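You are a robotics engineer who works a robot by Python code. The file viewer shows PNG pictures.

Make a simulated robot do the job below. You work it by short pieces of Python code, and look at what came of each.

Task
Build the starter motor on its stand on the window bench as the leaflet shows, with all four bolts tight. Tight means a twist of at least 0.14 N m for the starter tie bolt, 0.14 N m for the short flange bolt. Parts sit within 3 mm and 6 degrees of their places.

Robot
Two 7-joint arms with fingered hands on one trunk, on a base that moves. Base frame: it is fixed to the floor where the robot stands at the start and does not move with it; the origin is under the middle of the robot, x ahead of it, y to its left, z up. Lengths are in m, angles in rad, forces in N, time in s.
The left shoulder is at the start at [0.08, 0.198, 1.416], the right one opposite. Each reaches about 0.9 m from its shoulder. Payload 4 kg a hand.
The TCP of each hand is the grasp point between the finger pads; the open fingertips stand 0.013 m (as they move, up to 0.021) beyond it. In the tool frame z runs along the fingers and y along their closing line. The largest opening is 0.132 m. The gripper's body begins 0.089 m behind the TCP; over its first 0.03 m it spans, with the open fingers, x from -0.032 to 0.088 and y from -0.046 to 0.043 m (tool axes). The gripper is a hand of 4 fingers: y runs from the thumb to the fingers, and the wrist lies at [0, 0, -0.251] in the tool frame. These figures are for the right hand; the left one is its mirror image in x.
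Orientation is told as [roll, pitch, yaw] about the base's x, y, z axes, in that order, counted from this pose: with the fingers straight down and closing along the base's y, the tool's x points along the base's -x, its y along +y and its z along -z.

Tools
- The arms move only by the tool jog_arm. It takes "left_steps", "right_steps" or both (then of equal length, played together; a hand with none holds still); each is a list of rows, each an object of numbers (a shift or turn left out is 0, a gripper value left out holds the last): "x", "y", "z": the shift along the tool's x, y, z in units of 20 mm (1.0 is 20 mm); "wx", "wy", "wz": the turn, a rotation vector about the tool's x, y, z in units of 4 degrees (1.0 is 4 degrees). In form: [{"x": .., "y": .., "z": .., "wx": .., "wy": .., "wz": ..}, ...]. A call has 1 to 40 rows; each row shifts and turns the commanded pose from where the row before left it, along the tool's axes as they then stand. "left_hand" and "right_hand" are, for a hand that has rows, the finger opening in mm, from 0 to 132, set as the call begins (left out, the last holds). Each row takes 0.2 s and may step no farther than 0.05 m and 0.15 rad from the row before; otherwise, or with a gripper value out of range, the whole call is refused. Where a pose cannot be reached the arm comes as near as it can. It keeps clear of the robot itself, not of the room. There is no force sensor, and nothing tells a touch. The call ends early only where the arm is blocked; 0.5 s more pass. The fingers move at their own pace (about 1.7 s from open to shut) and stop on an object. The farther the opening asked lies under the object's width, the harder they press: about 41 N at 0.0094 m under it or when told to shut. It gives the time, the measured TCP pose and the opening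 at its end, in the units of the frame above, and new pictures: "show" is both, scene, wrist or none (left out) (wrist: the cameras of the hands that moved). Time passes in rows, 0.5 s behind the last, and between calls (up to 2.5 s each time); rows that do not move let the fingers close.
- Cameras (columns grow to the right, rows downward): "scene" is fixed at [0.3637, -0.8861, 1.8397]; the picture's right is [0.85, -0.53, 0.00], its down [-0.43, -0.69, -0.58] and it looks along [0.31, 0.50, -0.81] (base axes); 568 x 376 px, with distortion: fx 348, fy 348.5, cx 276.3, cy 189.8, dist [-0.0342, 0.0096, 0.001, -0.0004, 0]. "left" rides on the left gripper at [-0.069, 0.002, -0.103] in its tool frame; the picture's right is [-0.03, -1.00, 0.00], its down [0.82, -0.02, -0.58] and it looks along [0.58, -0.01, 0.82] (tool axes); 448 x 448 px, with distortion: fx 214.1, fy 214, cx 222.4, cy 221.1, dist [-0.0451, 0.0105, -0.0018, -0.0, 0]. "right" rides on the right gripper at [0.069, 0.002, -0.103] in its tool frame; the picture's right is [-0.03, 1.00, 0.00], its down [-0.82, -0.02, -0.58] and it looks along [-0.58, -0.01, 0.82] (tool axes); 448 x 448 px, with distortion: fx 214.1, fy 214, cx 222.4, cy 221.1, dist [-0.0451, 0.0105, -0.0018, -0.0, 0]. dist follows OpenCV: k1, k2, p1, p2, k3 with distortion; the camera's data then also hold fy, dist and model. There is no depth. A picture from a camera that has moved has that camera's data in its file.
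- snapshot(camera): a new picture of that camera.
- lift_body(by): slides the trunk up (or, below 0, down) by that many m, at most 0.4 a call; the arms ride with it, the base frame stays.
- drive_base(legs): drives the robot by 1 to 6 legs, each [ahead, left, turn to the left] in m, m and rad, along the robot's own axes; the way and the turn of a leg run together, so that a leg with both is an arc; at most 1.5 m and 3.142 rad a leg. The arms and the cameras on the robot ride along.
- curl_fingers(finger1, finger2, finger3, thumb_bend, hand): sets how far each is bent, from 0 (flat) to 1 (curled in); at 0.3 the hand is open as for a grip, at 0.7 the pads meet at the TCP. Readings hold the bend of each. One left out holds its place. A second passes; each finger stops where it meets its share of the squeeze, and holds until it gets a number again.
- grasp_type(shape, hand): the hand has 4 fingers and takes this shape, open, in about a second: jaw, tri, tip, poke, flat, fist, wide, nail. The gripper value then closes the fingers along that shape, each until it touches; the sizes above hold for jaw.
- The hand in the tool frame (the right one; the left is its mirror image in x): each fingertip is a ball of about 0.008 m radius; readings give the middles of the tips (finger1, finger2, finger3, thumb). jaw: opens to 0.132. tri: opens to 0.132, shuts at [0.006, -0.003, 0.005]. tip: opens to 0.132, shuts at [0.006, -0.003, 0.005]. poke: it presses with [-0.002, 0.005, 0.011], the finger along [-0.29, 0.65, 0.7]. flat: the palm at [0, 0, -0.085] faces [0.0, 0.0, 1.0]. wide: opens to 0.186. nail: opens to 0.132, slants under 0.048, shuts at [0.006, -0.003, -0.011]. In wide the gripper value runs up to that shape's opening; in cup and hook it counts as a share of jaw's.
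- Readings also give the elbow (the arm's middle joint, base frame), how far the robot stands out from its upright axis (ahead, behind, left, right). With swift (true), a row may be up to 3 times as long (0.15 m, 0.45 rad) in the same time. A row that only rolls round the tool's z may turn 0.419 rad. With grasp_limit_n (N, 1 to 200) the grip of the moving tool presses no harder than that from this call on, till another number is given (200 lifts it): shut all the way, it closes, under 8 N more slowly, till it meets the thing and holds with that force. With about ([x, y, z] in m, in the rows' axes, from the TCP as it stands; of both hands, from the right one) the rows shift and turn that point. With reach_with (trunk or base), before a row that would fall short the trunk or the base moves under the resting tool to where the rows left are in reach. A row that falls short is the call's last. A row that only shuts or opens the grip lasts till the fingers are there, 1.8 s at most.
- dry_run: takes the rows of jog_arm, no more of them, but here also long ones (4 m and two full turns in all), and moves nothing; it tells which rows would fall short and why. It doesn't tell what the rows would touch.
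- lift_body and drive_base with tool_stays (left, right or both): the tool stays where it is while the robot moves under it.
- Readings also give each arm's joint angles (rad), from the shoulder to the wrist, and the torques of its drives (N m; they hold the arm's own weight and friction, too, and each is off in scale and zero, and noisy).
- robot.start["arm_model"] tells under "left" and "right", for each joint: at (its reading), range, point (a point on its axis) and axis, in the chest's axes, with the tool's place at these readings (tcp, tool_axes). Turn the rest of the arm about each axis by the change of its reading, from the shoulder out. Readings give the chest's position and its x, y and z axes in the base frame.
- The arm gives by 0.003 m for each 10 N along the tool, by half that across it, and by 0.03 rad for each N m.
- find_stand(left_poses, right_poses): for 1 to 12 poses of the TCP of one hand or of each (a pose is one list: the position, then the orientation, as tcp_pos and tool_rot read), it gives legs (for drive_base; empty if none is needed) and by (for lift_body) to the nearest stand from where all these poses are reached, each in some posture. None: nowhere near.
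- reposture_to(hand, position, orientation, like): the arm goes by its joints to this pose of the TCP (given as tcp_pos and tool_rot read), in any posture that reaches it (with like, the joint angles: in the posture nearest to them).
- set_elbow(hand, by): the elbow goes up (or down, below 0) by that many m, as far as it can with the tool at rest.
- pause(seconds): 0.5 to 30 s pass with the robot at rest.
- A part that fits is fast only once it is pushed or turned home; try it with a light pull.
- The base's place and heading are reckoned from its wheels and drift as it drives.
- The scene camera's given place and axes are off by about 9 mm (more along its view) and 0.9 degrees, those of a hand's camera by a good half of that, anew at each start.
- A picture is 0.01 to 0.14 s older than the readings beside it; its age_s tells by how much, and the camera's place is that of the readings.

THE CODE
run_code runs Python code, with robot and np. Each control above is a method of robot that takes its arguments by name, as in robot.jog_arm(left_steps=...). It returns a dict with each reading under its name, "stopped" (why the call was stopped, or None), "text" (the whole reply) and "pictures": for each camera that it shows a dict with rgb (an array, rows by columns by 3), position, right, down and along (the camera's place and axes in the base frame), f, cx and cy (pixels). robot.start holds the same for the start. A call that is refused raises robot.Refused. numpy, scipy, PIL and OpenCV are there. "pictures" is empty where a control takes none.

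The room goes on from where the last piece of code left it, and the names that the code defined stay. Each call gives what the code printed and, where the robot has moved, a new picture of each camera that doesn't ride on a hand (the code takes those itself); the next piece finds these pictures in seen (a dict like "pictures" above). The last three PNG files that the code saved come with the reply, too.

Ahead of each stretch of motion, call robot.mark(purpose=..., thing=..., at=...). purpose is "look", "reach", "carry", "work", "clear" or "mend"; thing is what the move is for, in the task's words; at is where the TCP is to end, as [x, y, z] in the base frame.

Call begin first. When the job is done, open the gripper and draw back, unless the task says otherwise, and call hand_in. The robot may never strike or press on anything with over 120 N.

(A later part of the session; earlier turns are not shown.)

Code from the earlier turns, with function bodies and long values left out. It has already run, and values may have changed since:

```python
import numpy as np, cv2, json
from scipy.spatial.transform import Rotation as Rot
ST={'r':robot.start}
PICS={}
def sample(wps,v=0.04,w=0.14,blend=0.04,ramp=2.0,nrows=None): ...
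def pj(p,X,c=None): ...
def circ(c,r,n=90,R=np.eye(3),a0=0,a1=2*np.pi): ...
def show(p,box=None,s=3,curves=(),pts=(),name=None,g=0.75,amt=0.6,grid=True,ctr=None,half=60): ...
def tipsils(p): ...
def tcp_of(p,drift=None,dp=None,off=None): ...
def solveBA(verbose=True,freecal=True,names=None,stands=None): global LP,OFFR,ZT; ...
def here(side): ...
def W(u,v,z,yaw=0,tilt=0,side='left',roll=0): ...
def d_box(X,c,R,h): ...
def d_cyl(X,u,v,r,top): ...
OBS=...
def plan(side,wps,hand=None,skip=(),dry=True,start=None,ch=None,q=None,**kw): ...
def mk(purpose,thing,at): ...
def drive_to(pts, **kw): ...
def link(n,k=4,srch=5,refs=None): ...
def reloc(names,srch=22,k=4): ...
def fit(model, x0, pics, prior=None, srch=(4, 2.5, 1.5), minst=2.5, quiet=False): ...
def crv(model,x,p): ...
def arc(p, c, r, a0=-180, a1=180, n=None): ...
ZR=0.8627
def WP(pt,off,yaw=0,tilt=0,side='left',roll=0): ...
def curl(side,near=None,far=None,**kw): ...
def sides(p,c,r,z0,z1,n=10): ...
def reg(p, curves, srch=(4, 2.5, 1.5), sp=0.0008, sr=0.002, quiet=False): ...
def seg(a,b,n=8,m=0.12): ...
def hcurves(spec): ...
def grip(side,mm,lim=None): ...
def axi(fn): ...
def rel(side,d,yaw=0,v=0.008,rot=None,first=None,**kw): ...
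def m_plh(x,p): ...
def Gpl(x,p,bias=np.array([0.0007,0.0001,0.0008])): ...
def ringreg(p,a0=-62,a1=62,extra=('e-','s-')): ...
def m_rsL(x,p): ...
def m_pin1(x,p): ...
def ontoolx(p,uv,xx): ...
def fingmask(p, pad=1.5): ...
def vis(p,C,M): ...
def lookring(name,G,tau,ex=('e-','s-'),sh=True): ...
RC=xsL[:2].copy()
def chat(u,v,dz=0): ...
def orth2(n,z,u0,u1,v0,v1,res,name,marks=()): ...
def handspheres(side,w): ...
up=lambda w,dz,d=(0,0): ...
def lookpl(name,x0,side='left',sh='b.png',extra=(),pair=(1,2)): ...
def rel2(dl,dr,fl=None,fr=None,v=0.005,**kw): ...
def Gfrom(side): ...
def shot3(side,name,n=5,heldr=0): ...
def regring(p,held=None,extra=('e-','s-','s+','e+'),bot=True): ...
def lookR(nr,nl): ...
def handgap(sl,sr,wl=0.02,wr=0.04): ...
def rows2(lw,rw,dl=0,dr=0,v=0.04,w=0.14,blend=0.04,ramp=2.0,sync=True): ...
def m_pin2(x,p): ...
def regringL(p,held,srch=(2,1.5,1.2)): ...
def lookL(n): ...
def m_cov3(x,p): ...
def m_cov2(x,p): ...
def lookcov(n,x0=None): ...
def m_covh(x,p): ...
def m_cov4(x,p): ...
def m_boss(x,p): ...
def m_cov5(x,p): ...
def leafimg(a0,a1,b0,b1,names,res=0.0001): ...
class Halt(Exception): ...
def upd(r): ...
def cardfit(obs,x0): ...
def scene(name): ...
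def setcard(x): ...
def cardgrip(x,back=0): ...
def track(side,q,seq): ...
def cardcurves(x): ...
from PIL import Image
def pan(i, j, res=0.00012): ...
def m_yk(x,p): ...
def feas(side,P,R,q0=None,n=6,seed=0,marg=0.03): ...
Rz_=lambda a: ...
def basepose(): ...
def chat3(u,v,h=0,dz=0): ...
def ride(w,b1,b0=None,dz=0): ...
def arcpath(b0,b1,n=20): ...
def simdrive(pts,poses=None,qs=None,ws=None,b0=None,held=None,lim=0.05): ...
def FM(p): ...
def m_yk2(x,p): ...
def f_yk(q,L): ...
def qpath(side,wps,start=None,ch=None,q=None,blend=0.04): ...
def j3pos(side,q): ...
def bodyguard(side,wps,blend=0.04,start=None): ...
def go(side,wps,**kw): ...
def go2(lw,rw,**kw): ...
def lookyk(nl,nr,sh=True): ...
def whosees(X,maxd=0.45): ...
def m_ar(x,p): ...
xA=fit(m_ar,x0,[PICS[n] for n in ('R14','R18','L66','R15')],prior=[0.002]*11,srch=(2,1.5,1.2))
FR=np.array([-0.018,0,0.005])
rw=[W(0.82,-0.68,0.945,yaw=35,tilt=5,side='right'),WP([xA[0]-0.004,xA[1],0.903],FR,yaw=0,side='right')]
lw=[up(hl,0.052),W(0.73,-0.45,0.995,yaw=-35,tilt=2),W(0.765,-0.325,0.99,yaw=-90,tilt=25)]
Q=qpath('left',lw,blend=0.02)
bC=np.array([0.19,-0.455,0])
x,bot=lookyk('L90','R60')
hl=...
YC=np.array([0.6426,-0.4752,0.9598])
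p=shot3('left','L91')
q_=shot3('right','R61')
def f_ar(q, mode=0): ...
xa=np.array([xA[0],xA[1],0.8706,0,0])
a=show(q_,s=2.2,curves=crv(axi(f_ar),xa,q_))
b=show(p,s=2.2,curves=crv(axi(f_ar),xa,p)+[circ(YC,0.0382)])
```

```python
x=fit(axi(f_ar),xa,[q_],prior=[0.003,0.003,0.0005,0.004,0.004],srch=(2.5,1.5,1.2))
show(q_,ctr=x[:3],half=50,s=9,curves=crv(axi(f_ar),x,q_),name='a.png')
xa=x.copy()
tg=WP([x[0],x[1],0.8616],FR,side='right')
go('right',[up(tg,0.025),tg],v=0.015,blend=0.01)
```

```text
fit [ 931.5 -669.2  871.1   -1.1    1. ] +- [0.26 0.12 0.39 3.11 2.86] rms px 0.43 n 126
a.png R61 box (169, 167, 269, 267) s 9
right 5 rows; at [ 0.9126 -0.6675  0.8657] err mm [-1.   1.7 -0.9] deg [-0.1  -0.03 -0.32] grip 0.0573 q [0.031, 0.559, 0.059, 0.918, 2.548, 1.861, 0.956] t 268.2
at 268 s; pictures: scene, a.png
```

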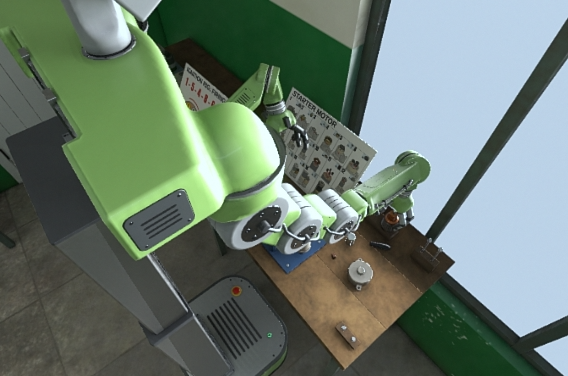

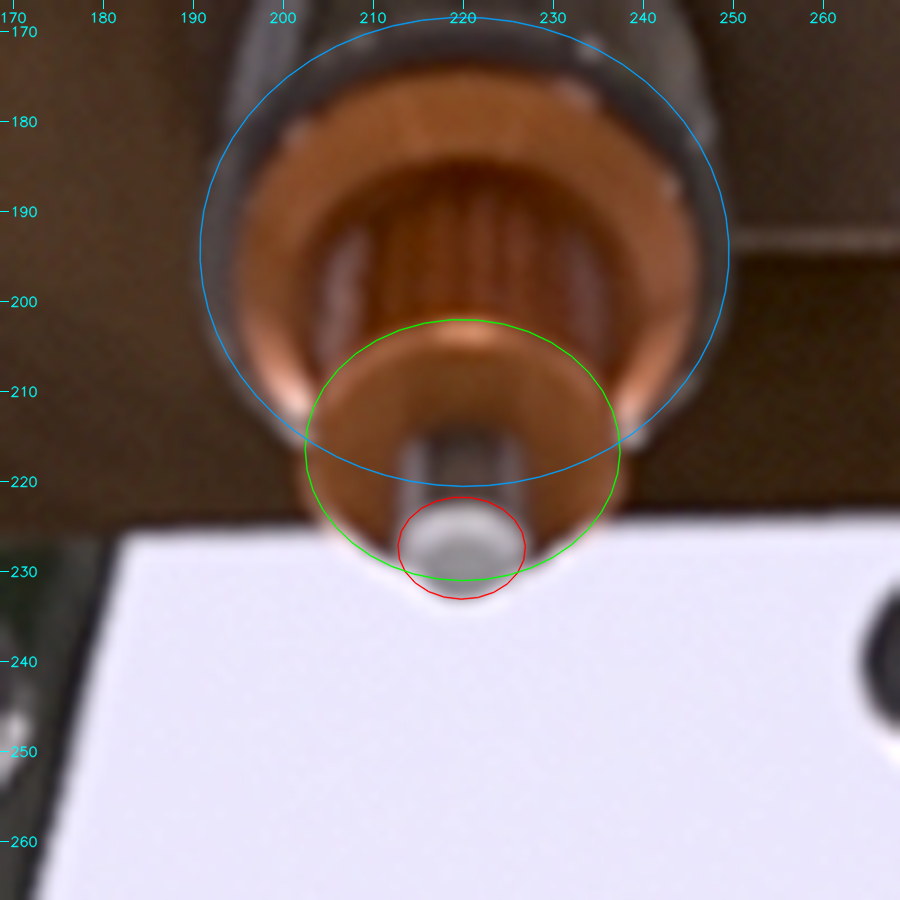

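```python
q_=shot3('right','R62'); q_['dp']=PICS['R61']['dp'].copy(); p=shot3('left','L92'); p['dp']=PICS['L91']['dp'].copy()
x=fit(axi(f_ar),xa,[q_],prior=[0.003,0.003,0.0005,0.004,0.004],srch=(2.5,1.5,1.2))
P,R=tcp_of(q_); g=R.T@(x[:3]-P); print('in tool',g*1000,'tips',q_['tips'])
a=show(q_,ctr=x[:3],half=75,s=6,curves=crv(axi(f_ar),x,q_)+tipsils(q_)); b=show(p,ctr=x[:3],half=45,s=10,curves=crv(axi(f_ar),x,p))
Image.fromarray(np.hstack([a,b])).save('a.png')
```

```text
fit [ 931.4 -669.2  871.6    0.7    0.5] +- [0.25 0.09 0.27 2.61 2.68] rms px 0.39 n 128
in tool [-18.7861  -1.1034  -6.2541] tips [[ 0.0177  0.0375  0.0061]
 [-0.0177  0.0368  0.0057]
 [-0.0179 -0.0367  0.0048]
 [ 0.0172 -0.037   0.0056]]
at 268 s; pictures: a.png
```

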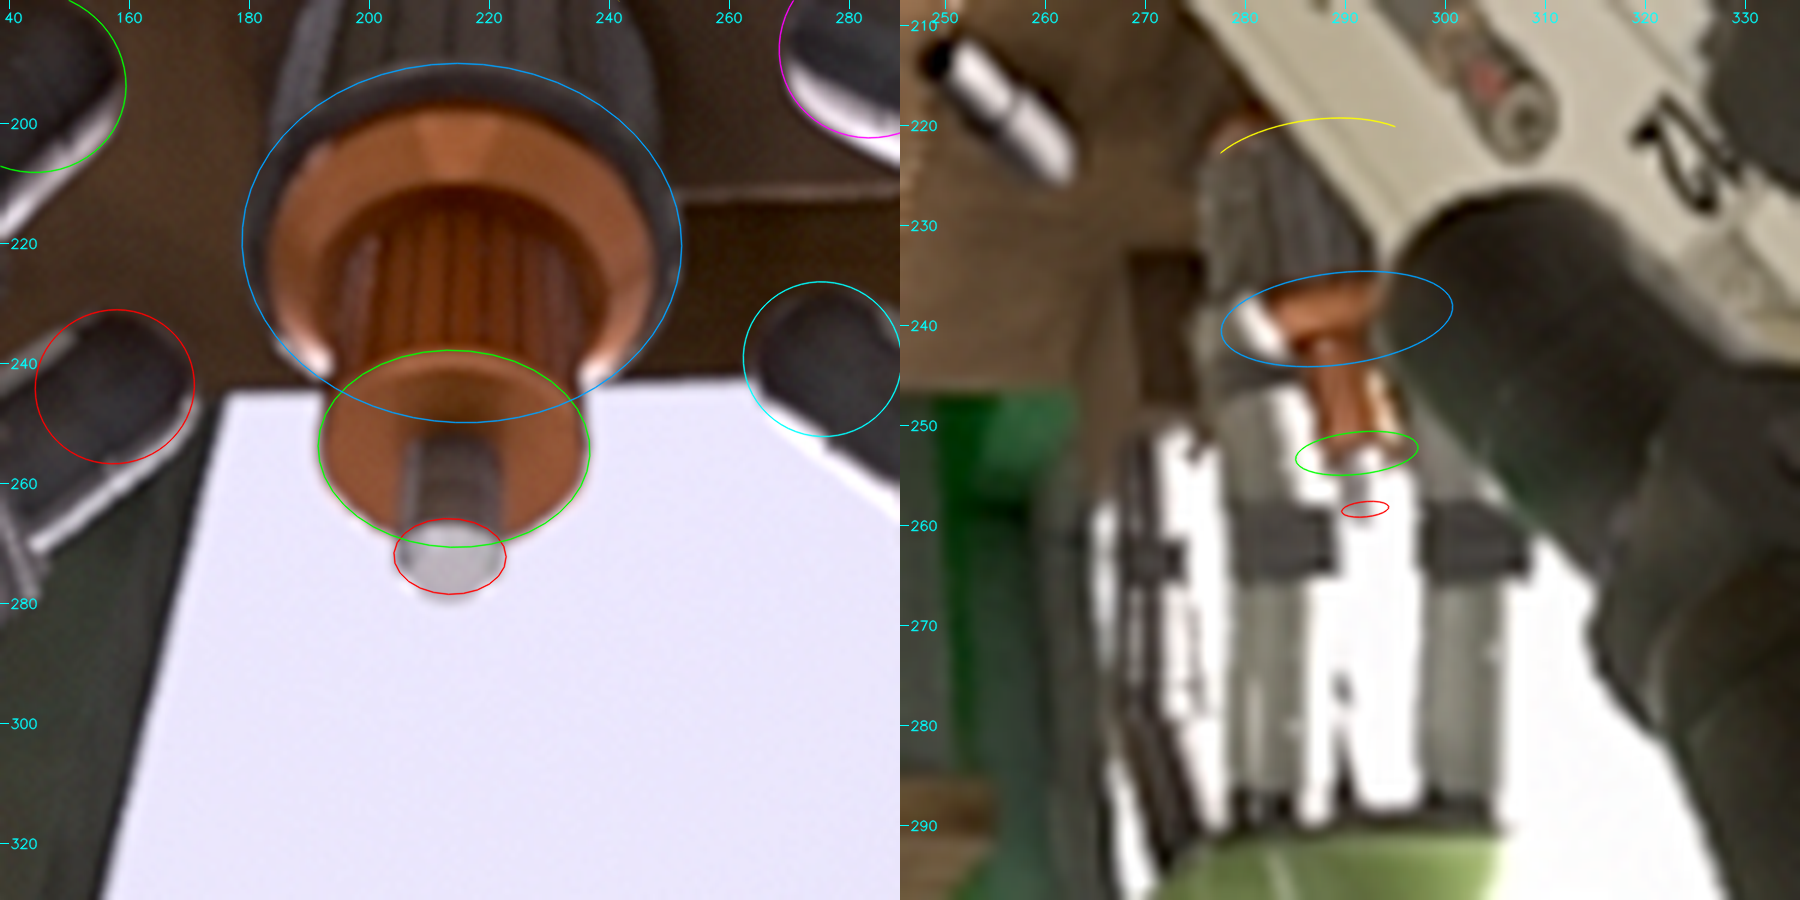

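```python
tq0=np.array(ST['r']['right_joint torques'])
curl('right',far=0.85)
q_=shot3('right','R63'); q_['dp']=PICS['R61']['dp'].copy()
def f_ar(q,mode=0):
    return [arc(q,[0,0,0.0135],0.005,-180,180,24),arc(q,[0,0,-0.0005],0.0132,-60,60,16),arc(q,[0,0,-0.0005],0.0132,115,245,16),arc(q,[0,0,-0.033],0.0258,-80,80,30),arc(q,[0,0,-0.072],0.0258,-50,50,20)]
x1=fit(axi(f_ar),x,[q_],prior=[0.003,0.003,0.0005,0.02,0.02],srch=(2.5,1.5,1.2))
P,R=tcp_of(q_); print('in tool',R.T@(x1[:3]-P)*1000)
show(q_,ctr=x[:3],half=90,s=5,curves=crv(axi(f_ar),x1,q_)+tipsils(q_),name='a.png')
```

```text
right tips [[0.0177, 0.0375, 0.0061], [-0.0178, 0.0184, 0.0045], [-0.0183, -0.0189, 0.003], [0.0172, -0.037, 0.0056]] bend [0.52, 0.65, 0.64, 0.53] shape fingers grip 0.0593 t 269.6
fit [ 931.5 -667.4  871.5   -9.1    5.1] +- [0.31 0.11 0.33 4.31 3.85] rms px 0.38 n 99
in tool [-19.7769   0.2678  -6.6506]
a.png R63 box (123, 167, 303, 347) s 5
at 270 s; pictures: scene, a.png
```

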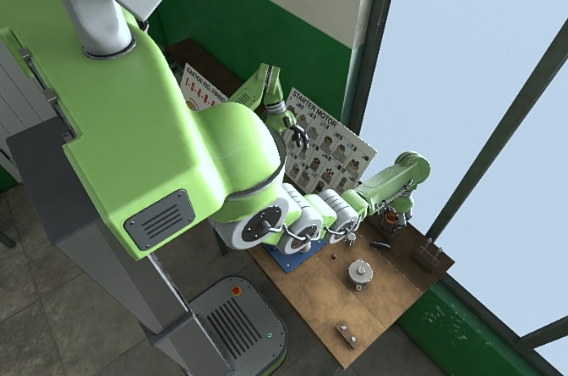

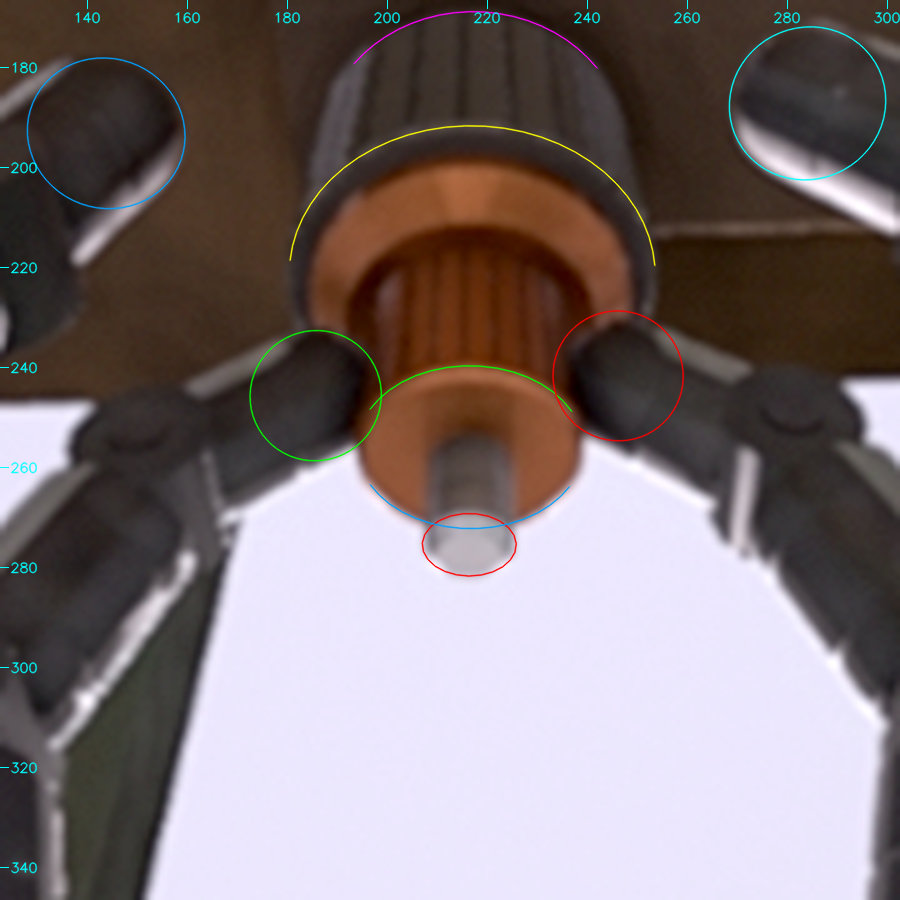

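```python
mk('carry','armature',[YC[0]-0.018,YC[1],0.972])
rel('right',[0,0,0.014],v=0.006)
q_=shot3('right','R64'); q_['dp']=PICS['R61']['dp'].copy()
P,R=tcp_of(q_); x0=x1.copy(); x0[:3]=P+R@[-0.0198,0.0003,-0.0066]
x2=fit(axi(f_ar),x0,[q_],prior=[0.003,0.003,0.002,0.03,0.03],srch=(3,2,1.5,1.2))
print('in tool',R.T@(x2[:3]-P)*1000, ST['r']['right_fingertips'], np.array(ST['r']['right_joint torques'])-tq0)
show(q_,ctr=x2[:3],half=90,s=5,curves=crv(axi(f_ar),x2,q_)+tipsils(q_),name='a.png')
```

```text
right 5 rows; at [ 0.9125 -0.6684  0.8809] err mm [ 0.8 -0.8  2. ] deg [-0.11  0.09  0.1 ] grip 0.0593 q [0.03, 0.536, 0.098, 0.958, 2.51, 1.939, 0.92] t 270.9
fit [ 932.4 -668.7  886.8   -3.8   10.6] +- [0.38 0.11 0.43 4.6  4.65] rms px 0.39 n 102
in tool [-19.7942   0.3847  -6.3465] [[0.0177, 0.0375, 0.0061], [-0.0178, 0.0184, 0.0045], [-0.0183, -0.0196, 0.0036], [0.0172, -0.037, 0.0056]] [-0.41  4.17  3.11  2.   -0.02 -0.12  0.01]
a.png R64 box (126, 167, 306, 347) s 5
at 271 s; pictures: scene, a.png
```

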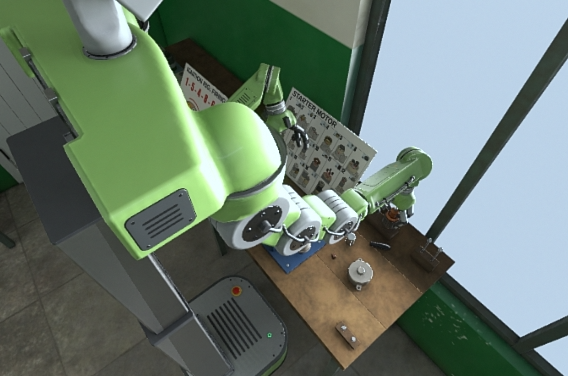

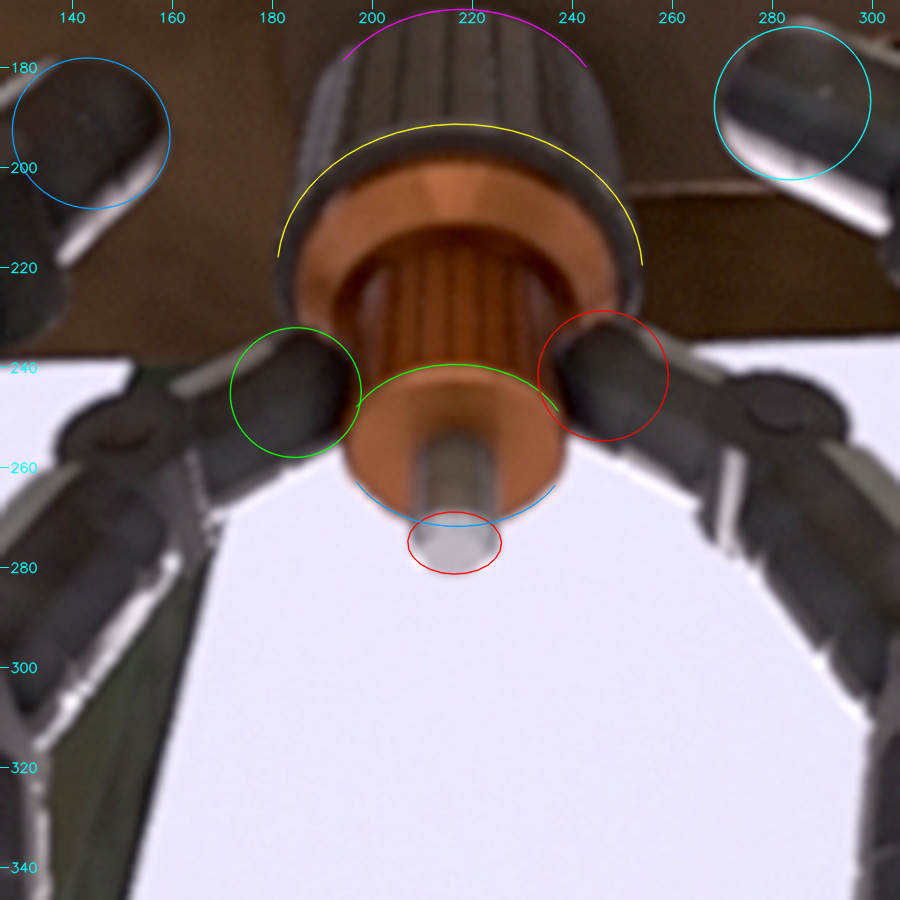

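```python
OBS.pop('armature'); OBS.pop('armcore')
HA=np.array([[-0.0198,0,z,0.027] for z in (0.03,0.045,0.06)]+[[-0.0198,0,0.1,0.008]])
hr=here('right')
wp=[up(hr,0.05),W(0.835,-0.625,0.995,side='right')]
qr=plan('right',wp,blend=0.02)
bC=np.array([0.19,-0.455,0])
simdrive([bC],{'right':wp[-1]},{'right':qr},held={'right':HA})
st=ride(wp[-1],bC); print(st[0])
wp2=[W(0.69,-0.585,1.085,side='right'),W(YC[0]-0.0198,YC[1],1.09,side='right')]
plan('right',wp2,start=st,ch=chat3(*bC),q=qr)
print(handgap([ride(here('left'),bC)],[wp2[-1]],0.09,0.06),handgap([ride(here('left'),bC)],[up(wp2[-1],-0.12)],0.09,0.06))
go('right',wp,v=0.03,blend=0.02,ramp=3)
q_=shot3('right','R65'); P,R=tcp_of(q_); x0=x2.copy(); x0[:3]=P+R@[-0.0198,0.0003,-0.0064]
x2=fit(axi(f_ar),x0,[q_],prior=[0.003,0.003,0.002,0.03,0.03],srch=(3,2,1.5,1.2))
print('in tool',R.T@(x2[:3]-P)*1000, ST['r']['right_fingertips'])
show(q_,ctr=x2[:3],half=90,s=5,curves=crv(axi(f_ar),x2,q_),name='a.png')
```

```text
right 6 rows; every row is in reach | close: {} of 16 | ik 0.0003 [-0.06  0.1   0.59  1.32  2.01  2.68  0.49]
drive clear: {} of 20
[ 0.716  -0.6252  0.995 ]
right 8 rows;  | close: {} of 23 | ik 0.0003 [-0.46 -0.39  1.52  0.93  1.85  2.86  0.74]
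[0.099] [0.058]
right 9 rows; at [ 0.8342 -0.6246  0.9948] err mm [-0.8  0.4 -0.2] deg [0.26 0.04 0.25] grip 0.0593 q [-0.058, 0.087, 0.606, 1.321, 2.004, 2.693, 0.487] t 273.6
fit [ 854.7 -624.6 1000.4   -4.8   17. ] +- [0.43 0.12 0.46 4.82 5.38] rms px 0.4 n 96
in tool [-20.5153  -0.0456  -5.6819] [[0.0177, 0.0375, 0.0061], [-0.0178, 0.0184, 0.0045], [-0.0183, -0.0196, 0.0036], [0.0172, -0.037, 0.0056]]
a.png R65 box (126, 167, 306, 347) s 5
at 274 s; pictures: scene, a.png
```

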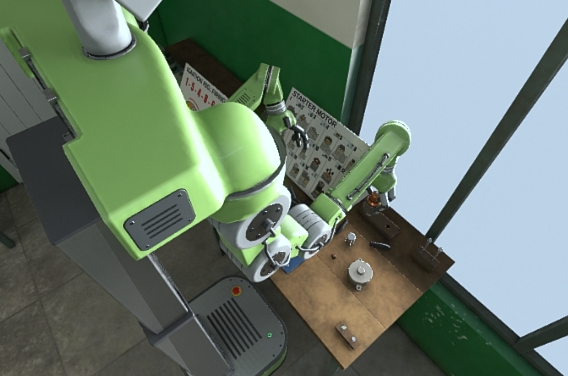

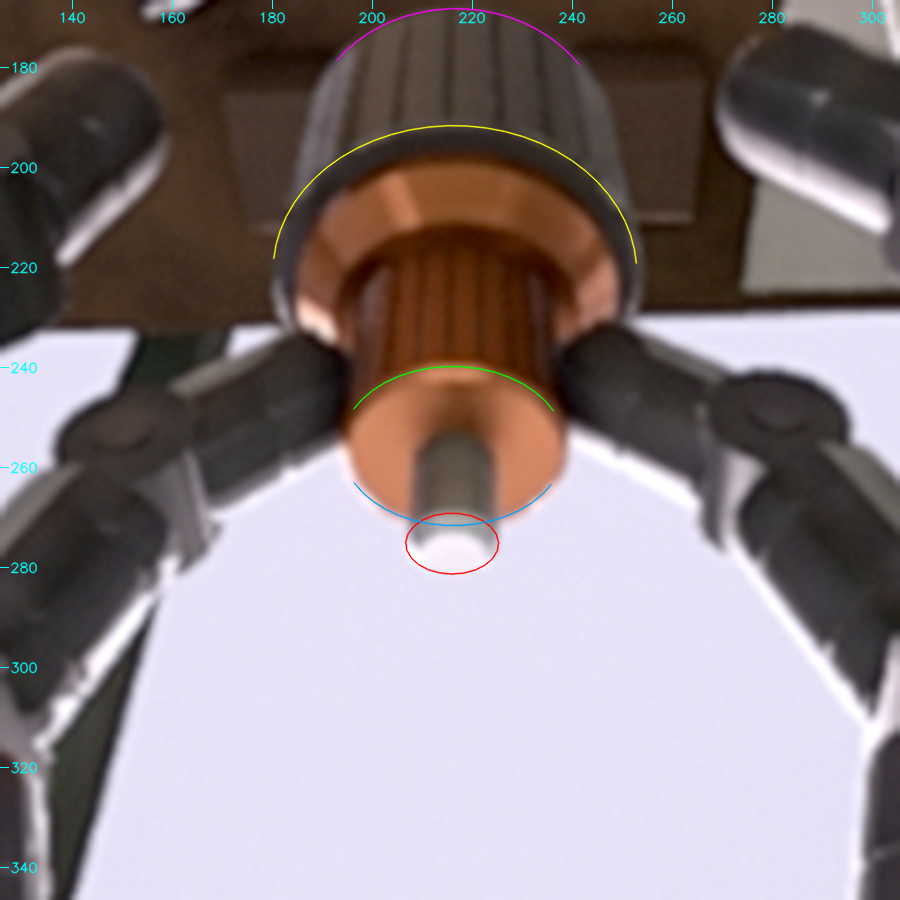

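```python
p=shot3('left','L93')
bC=np.array([0.177,-0.455,0])
drive_to([tuple(bC)])
p=shot3('left','L94'); q_=shot3('right','R66',heldr=50)
reloc(['L94','R66'],srch=10)
print(basepose(),here('left')[0],here('right')[0])
P,R=tcp_of(q_); x0=x2.copy(); x0[:3]=P+R@[-0.0198,0.0003,-0.0064]
show(p,s=2.2,name='a.png',curves=[circ(YC,0.0382)]+crv(axi(f_ar),x0,p))
a=show(PICS['L93'],ctr=x2[:3]-[0,0,0.045],half=55,s=8); b=show(p,ctr=x0[:3]-[0,0,0.045],half=55,s=8)
Image.fromarray(np.hstack([a,b])).save('b.png')
```

```text
stand 9 chest [ 0.1736 -0.4545  1.4218] heading 0.11
L94 [('L91', 58, [0.3, -1.4]), ('L75', 46, [0.3, -1.0]), ('L28', 63, [0.6, -1.4]), ('L24', 64, [0.6, -1.4])]
R66 [('R3', 109, [0.4, 0.5]), ('R1', 91, [0.6, 0.5]), ('L24', 19, [0.2, 0.3]), ('L28', 28, [0.3, 0.5])]
L94 [('L91', 57, [-0.2, -0.1]), ('L75', 50, [-0.1, -0.1]), ('L24', 63, [0.2, 0.0]), ('L28', 66, [0.1, 0.0])]
R66 [('R3', 96, [0.1, -0.0]), ('R1', 93, [0.2, -0.0]), ('L24', 23, [-0.2, 0.1]), ('L91', 31, [-0.8, -0.0])]
drift 9 [3.1 3.5 4.1]
L94 [ 0.  -0.4  0.5 -0.8 -0.5  0.6]
R66 [-0.   0.4  0.2  1.   0.1 -0.9]
[ 0.1772 -0.4558 -0.0009] [ 0.6295 -0.327   0.99  ] [ 0.6967 -0.6275  0.996 ]
a.png L94 box (0, 0, 448, 448) s 2.2
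at 276 s; pictures: scene, a.png, b.png
```

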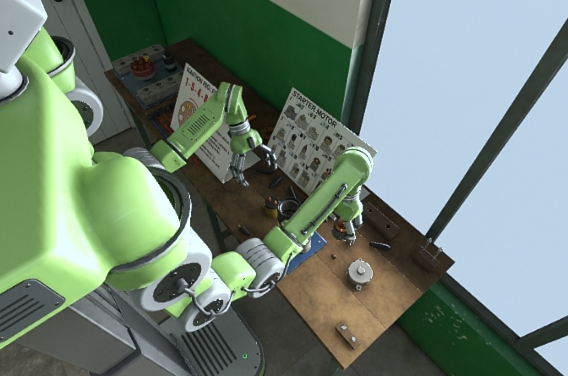

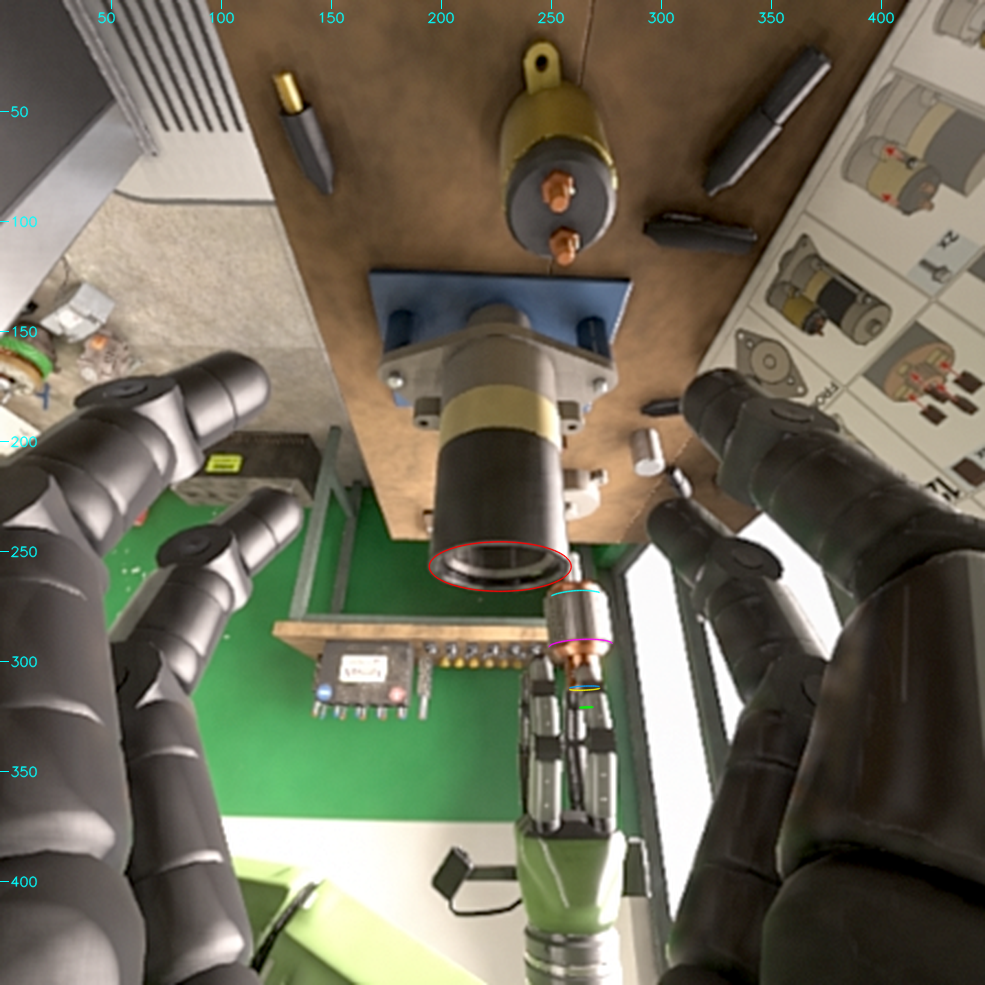

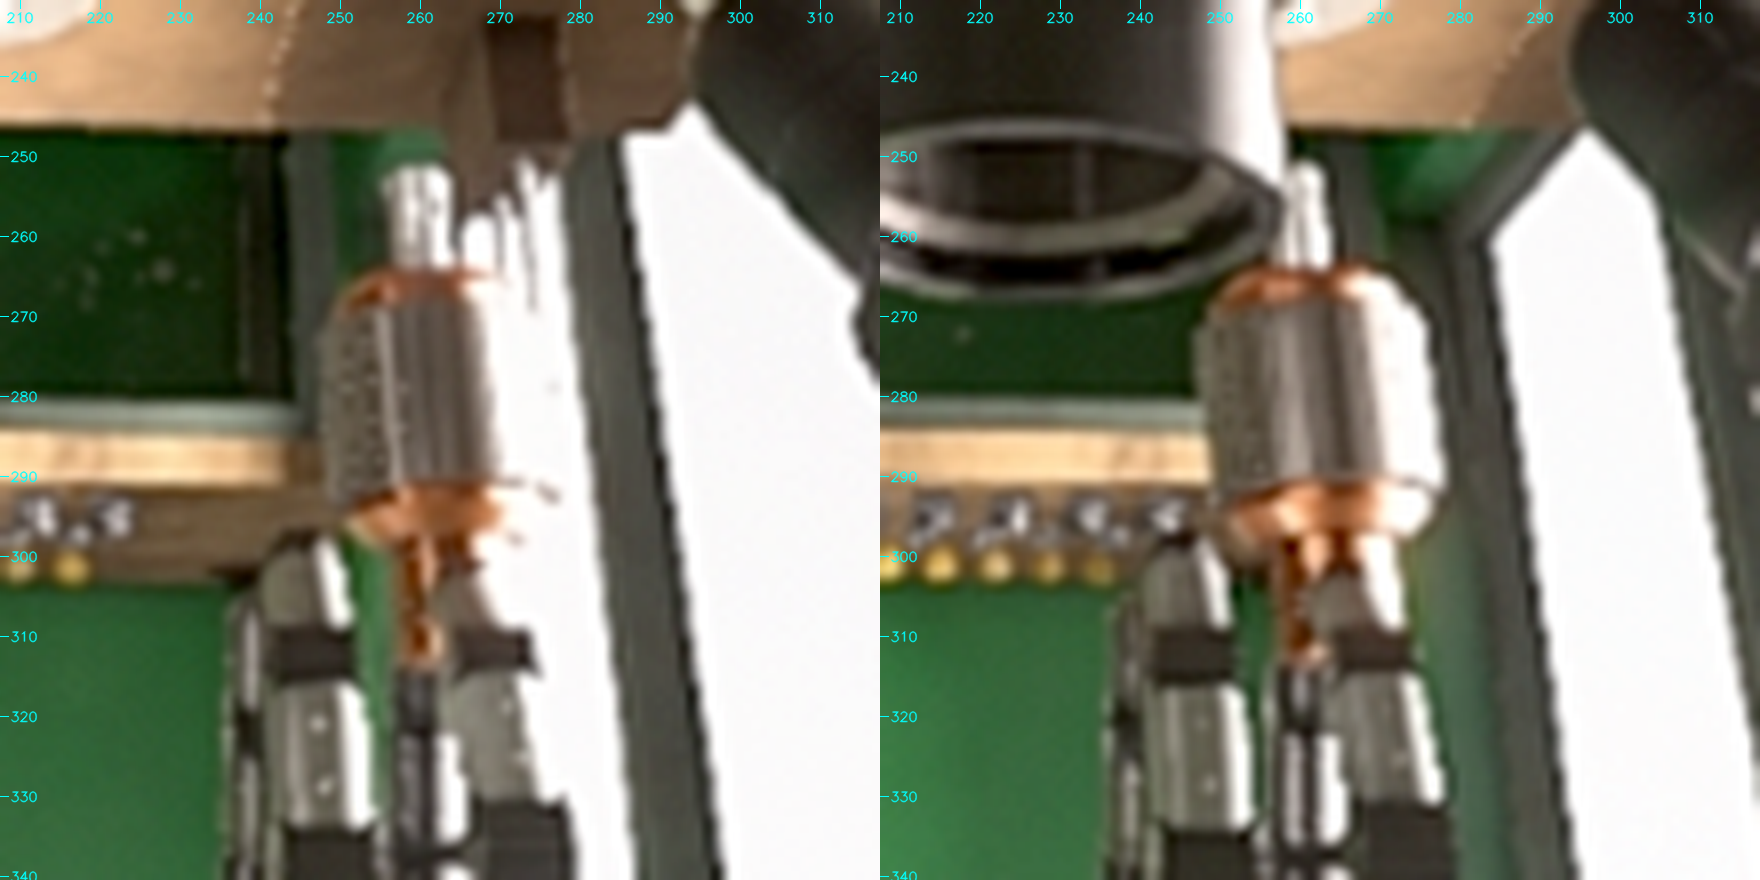

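```python
zs=np.arange(0.885,0.91,0.002); print([(round(z,3),pj(p,np.array([x0[0],x0[1],z]))[0].round(1).tolist()) for z in zs])
tg=W(YC[0]-0.0198,YC[1],1.078,side='right')
wp2=[W(0.675,-0.59,1.075,side='right'),up(tg,0.004,(0.008,-0.02)),tg]
plan('right',wp2,blend=0.03)
A=sample([here('right')]+wp2); print(handgap([here('left')]*len(A),A,0.09,0.06))
def heldclear(side,wps,H,blend=0.03):
    out={}
    for i,(P,R) in enumerate(sample([here(side)]+wps,v=0.005,blend=blend,ramp=0)):
        X=H[:,:3]@R.T+P
        for n,o in OBS.items():
            d=((d_box(X,*o[1:]) if o[0]=='box' else d_cyl(X,*o[1:]))-H[:,3]).min()
            if d<out.get(n,(0.04,))[0]: out[n]=(round(float(d),3),i)
    print('held clear',out); return out
heldclear('right',wp2,HA)
```

```text
[(np.float64(0.885), [260.1, 249.7]), (np.float64(0.887), [260.1, 250.7]), (np.float64(0.889), [260.2, 251.6]), (np.float64(0.891), [260.3, 252.5]), (np.float64(0.893), [260.4, 253.5]), (np.float64(0.895), [260.5, 254.4]), (np.float64(0.897), [260.5, 255.4]), (np.float64(0.899), [260.6, 256.4]), (np.float64(0.901), [260.7, 257.3]), (np.float64(0.903), [260.8, 258.3]), (np.float64(0.905), [260.9, 259.3]), (np.float64(0.907), [260.9, 260.3]), (np.float64(0.909), [261.0, 261.2])]
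right 8 rows; every row is in reach | close: {} of 22 | ik 0.0003 [-0.45 -0.26  1.37  0.95  1.85  2.86  0.72]
[0.207 0.203 0.196 0.177 0.151 0.124 0.102 0.094]
held clear {'motor': (0.01, 42)}
at 276 s; pictures: scene
```

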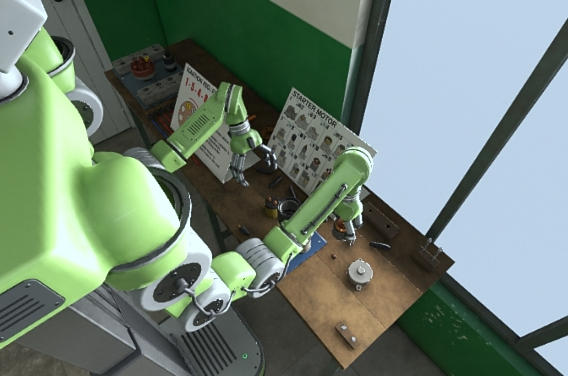

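```python
tg=W(YC[0]-0.0198,YC[1],1.078,side='right')
wp2=[W(0.675,-0.59,1.082,side='right'),up(tg,0.008,(0.006,-0.015)),tg]
plan('right',wp2,blend=0.03)
go('right',wp2,v=0.03,blend=0.03,ramp=3)
```

```text
right 8 rows; every row is in reach | close: {} of 22 | ik 0.0003 [-0.45 -0.26  1.37  0.95  1.85  2.86  0.73]
right 11 rows; at [ 0.6261 -0.4749  1.0785] err mm [3.3 0.3 0.5] deg [0.19 0.27 0.16] grip 0.0593 q [-0.449, -0.283, 1.368, 0.955, 1.925, 2.78, 0.801] t 278.7
at 279 s; pictures: scene
```

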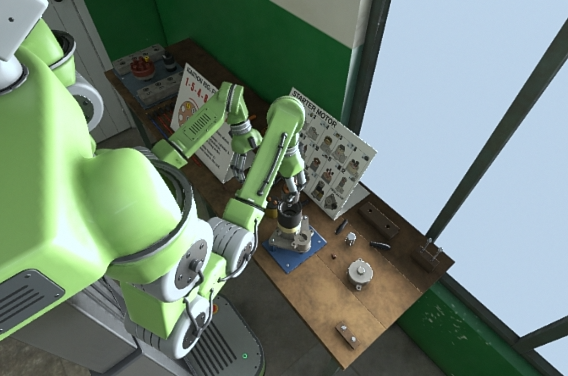

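```python
p=shot3('left','L95'); q_=shot3('right','R67',heldr=50); p['dp']=PICS['L94']['dp'].copy(); q_['dp']=PICS['R66']['dp'].copy()
P,R=tcp_of(q_); x0=x2.copy(); x0[:3]=P+R@[-0.0198,0.0003,-0.0064]
a=show(p,box=(160,190,300,420),s=4.5); b=show(p,box=(160,190,300,420),s=4.5,curves=[circ(YC,0.0382)]+crv(axi(f_ar),x0,p))
Image.fromarray(np.hstack([a,b])).save('a.png')
show(q_,box=(120,80,320,300),s=4.5,curves=[circ(YC,0.0382),circ([*RC[:2],0.8914],0.0382)]+crv(axi(f_ar),x0,q_),name='b.png')
```

```text
b.png R67 box (120, 80, 320, 300) s 4.5
at 279 s; pictures: a.png, b.png
```

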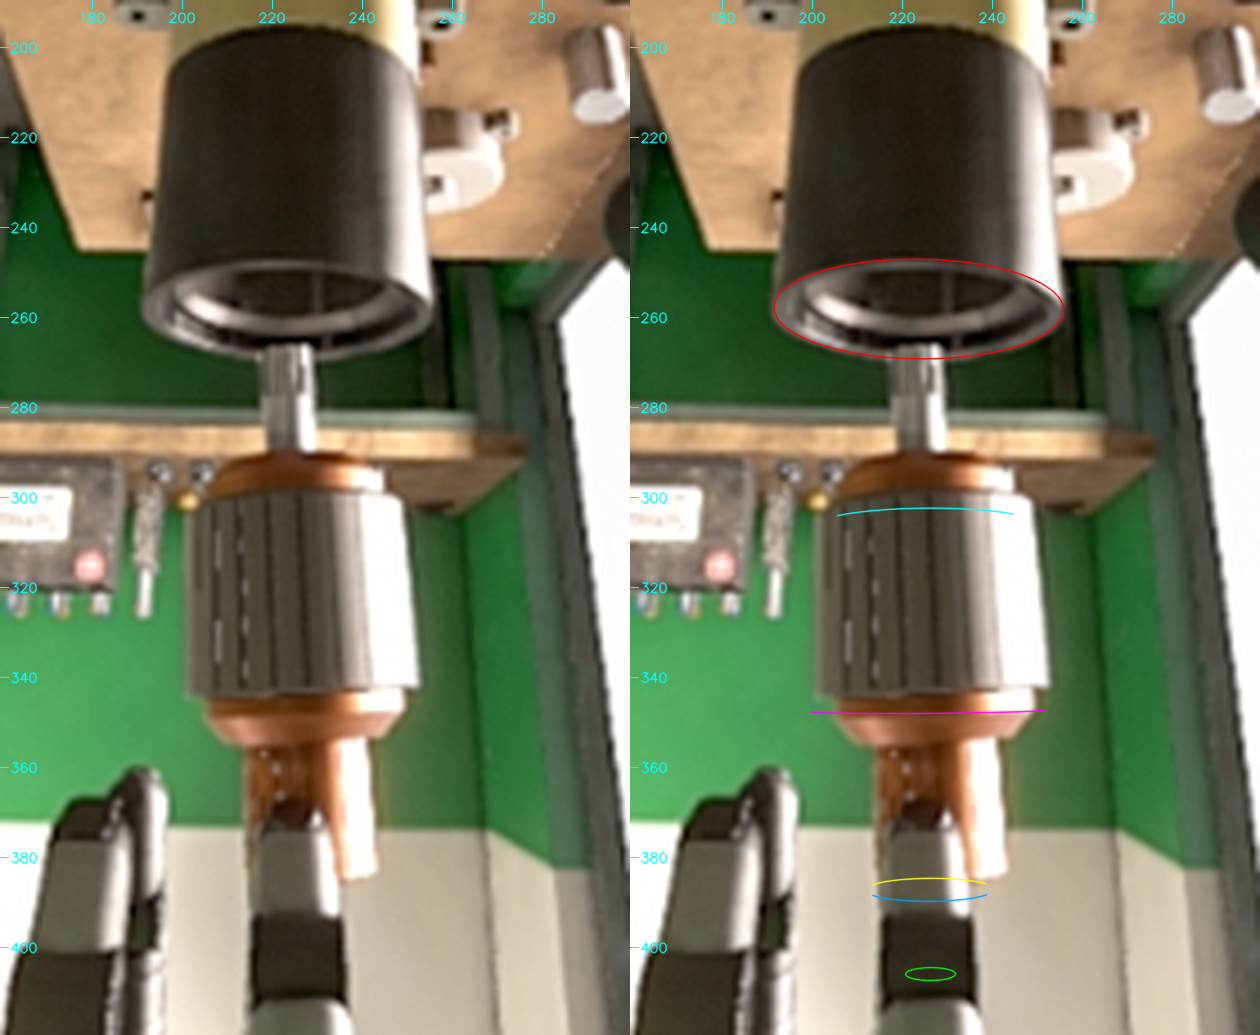

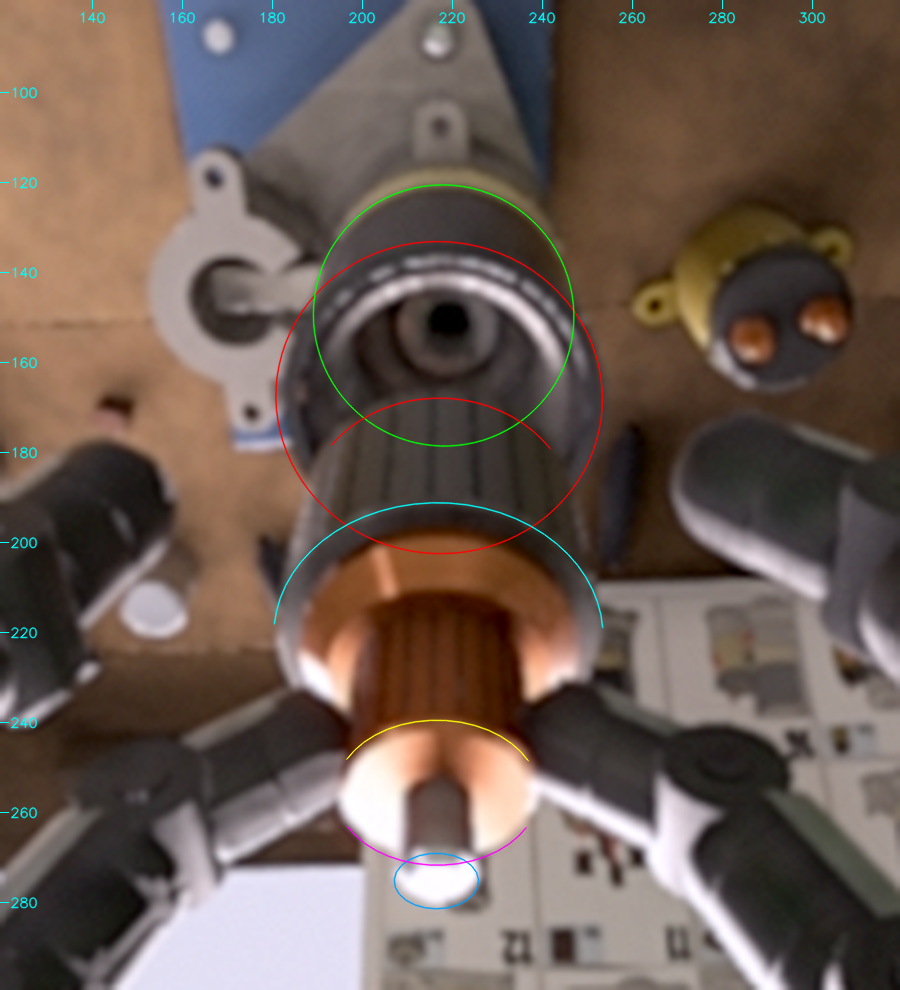

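```python
def regyoke(p,top=(-180,180),extra=(),srch=(2,1.5,1.2)):
    cs=[vis(p,arc(p,YC,0.0382,*top),FM(p)),vis(p,arc(p,[*RC[:2],0.8914],0.0382,-60,60),FM(p))]+[vis(p,c,FM(p)) for c in sides(p,YC,0.0382,0.897,0.955,14)]+list(extra)
    reg(p,cs,srch=srch); return cs
regyoke(p,(-150,150),[arc(p,[*RC[:2],ZR],0.0382,-50,50)]); regyoke(q_,(-85,85),hcurves(['e-','s-','s+']))
def f_ar2(q,zk=-0.035,zb=-0.075,zt=-0.111,rk=0.0258,zs=0.0135):
    if q['side']=='right':
        return [arc(q,[0,0,zs],0.005,-180,180,24),arc(q,[0,0,-0.0005],0.0132,-60,60,16),arc(q,[0,0,-0.0005],0.0132,115,245,16),arc(q,[0,0,zk],rk,-80,80,30),arc(q,[0,0,zb],rk,-50,50,20)]
    return sides(q,[0,0],rk,zb+0.003,zk-0.003,14)+sides(q,[0,0],0.0132,-0.022,-0.003,8)+sides(q,[0,0],0.005,zt+0.016,zb-0.012,5)+[arc(q,[0,0,zk],rk,-60,60,14),arc(q,[0,0,zb],rk,-60,60,14),arc(q,[0,0,zt],0.0055,-60,60,6),seg([0.008,0,0],[0.0128,0,0],4)]
x0=np.r_[0.6465,-0.4749,1.083,0,0.025,-0.035,-0.075,-0.111,0.0258,0.0135]
x3=fit(axi(f_ar2),x0,[p,q_],prior=[0.003,0.003,0.003,0.03,0.03,0.003,0.003,0.004,0.001,0.002],srch=(3,2,1.5,1.2))
P,R=tcp_of(q_); print('in tool',R.T@(x3[:3]-P)*1000)
Image.fromarray(np.hstack([show(p,box=(160,230,300,410),s=5,curves=crv(axi(f_ar2),x3,p)),show(q_,box=(150,120,290,300),s=5,curves=crv(axi(f_ar2),x3,q_))])).save('a.png')
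Image.fromarray(np.hstack([show(p,box=(205,255,245,295),s=20,g=1.2),show(p,box=(205,350,255,400),s=16)])).save('b.png')
```

```text
reg L95 [ 0.3  0.2  0.2 -0.3  0.1  0.3] rms px 0.37 114
reg R67 [-0.3 -0.2  0.4 -0.7 -0.1  0.2] rms px 0.35 117
fit [ 648.9 -474.7 1082.4   -6.6   60.4  -33.8  -74.4 -113.6   26.1   12.1] +- [0.16 0.11 0.21 4.11 3.36 0.27 0.31 0.44 0.1  0.23] rms px 0.38 n 188
in tool [-23.0856   0.2982  -3.5907]
at 279 s; pictures: a.png, b.png
```

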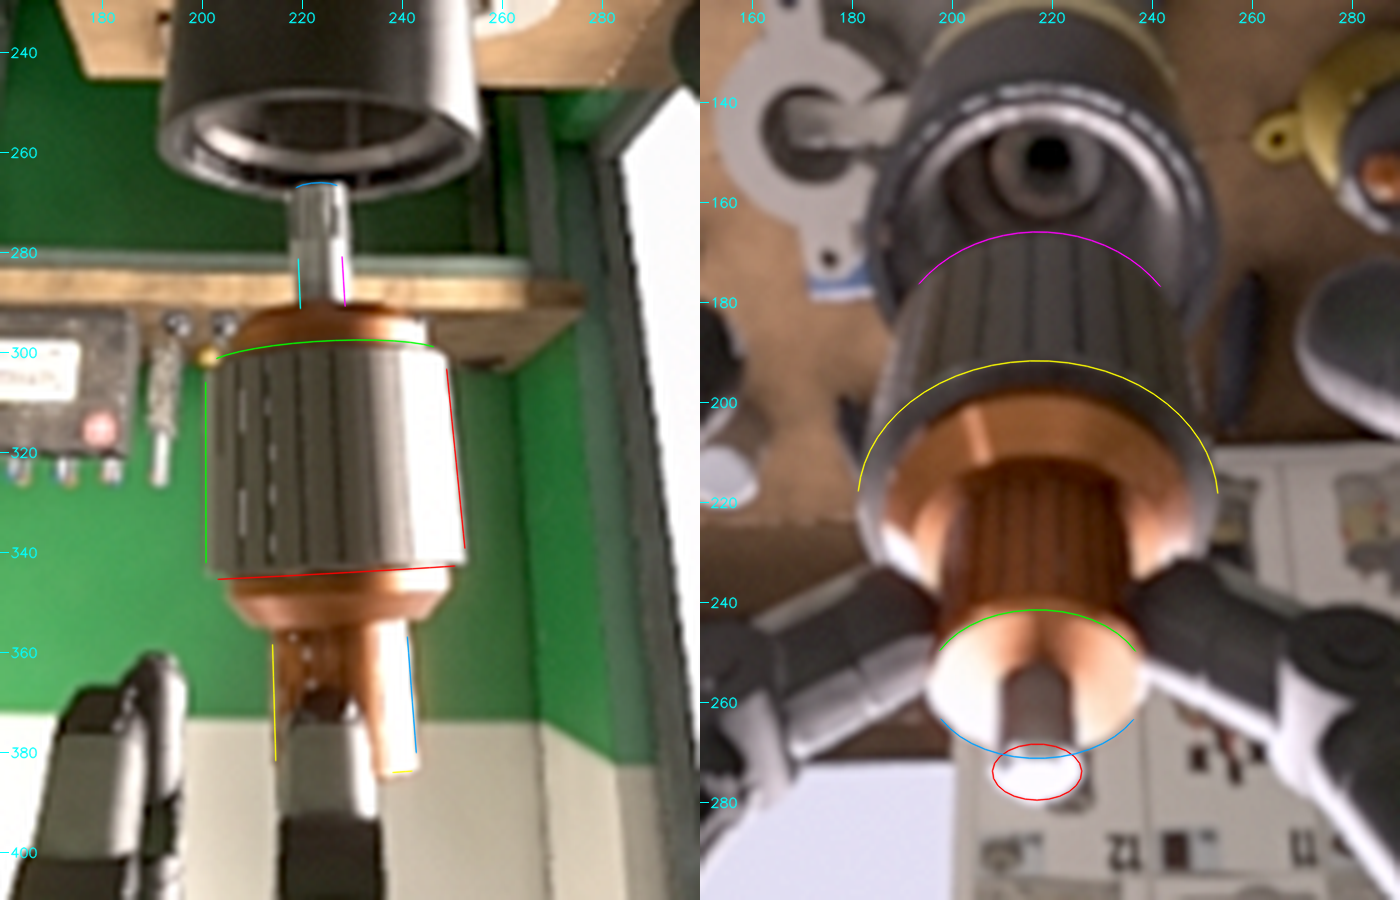

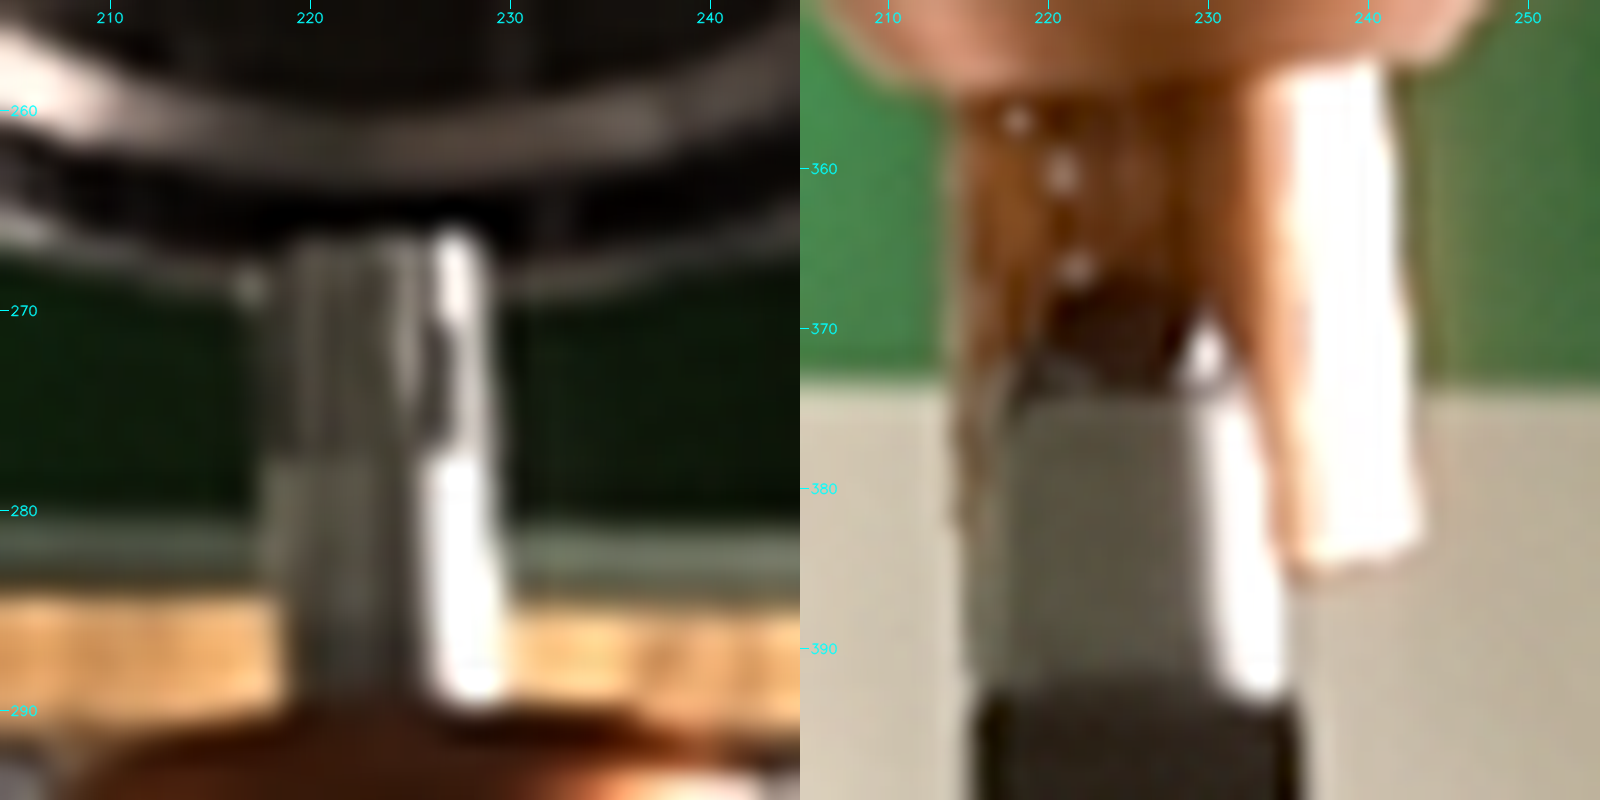

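```python
def m_cb(x,p): return [arc(p,[x[0],x[1],0.895],x[2],-180,180,30),arc(p,[x[0],x[1],0.895],x[3],30,330,30)]
print(fit(m_cb,[RC[0],RC[1],0.0063,0.0125],[q_],prior=[0.002,0.002,0.002,0.002],srch=(2,1.5,1.2)))
dimA=x3[5:].copy()
P,R=here('right'); g=R.T@(x3[:3]-P)+[-0.001,0,0.0006]
R1=Rot.from_rotvec([0.005,-0.076,0]).as_matrix()@R
C1=np.array([YC[0]-0.0003,YC[1]+0.0002,1.0245])
tg=(C1-R1@g,R1)
print(tg[0]-P)
r=go('right',[up(tg,0.030),tg],v=0.018,blend=0.01,ramp=1.5)
```

```text
fit [ 642.6 -474.5    7.2   13.8] +- [0.25 0.2  0.24 0.21] rms px 0.37 n 59
[ 0.6426 -0.4745  0.0072  0.0138]
[-0.0073 -0.0003 -0.0591]
right 5 rows; at [ 0.6189 -0.4743  1.0196] err mm [ 0.4  1.  -0.2] deg [-0.07 -0.22 -0.08] grip 0.0593 q [-0.478, -0.346, 1.168, 1.162, 2.152, 2.468, 1.079] t 280.2
at 280 s; pictures: scene
```

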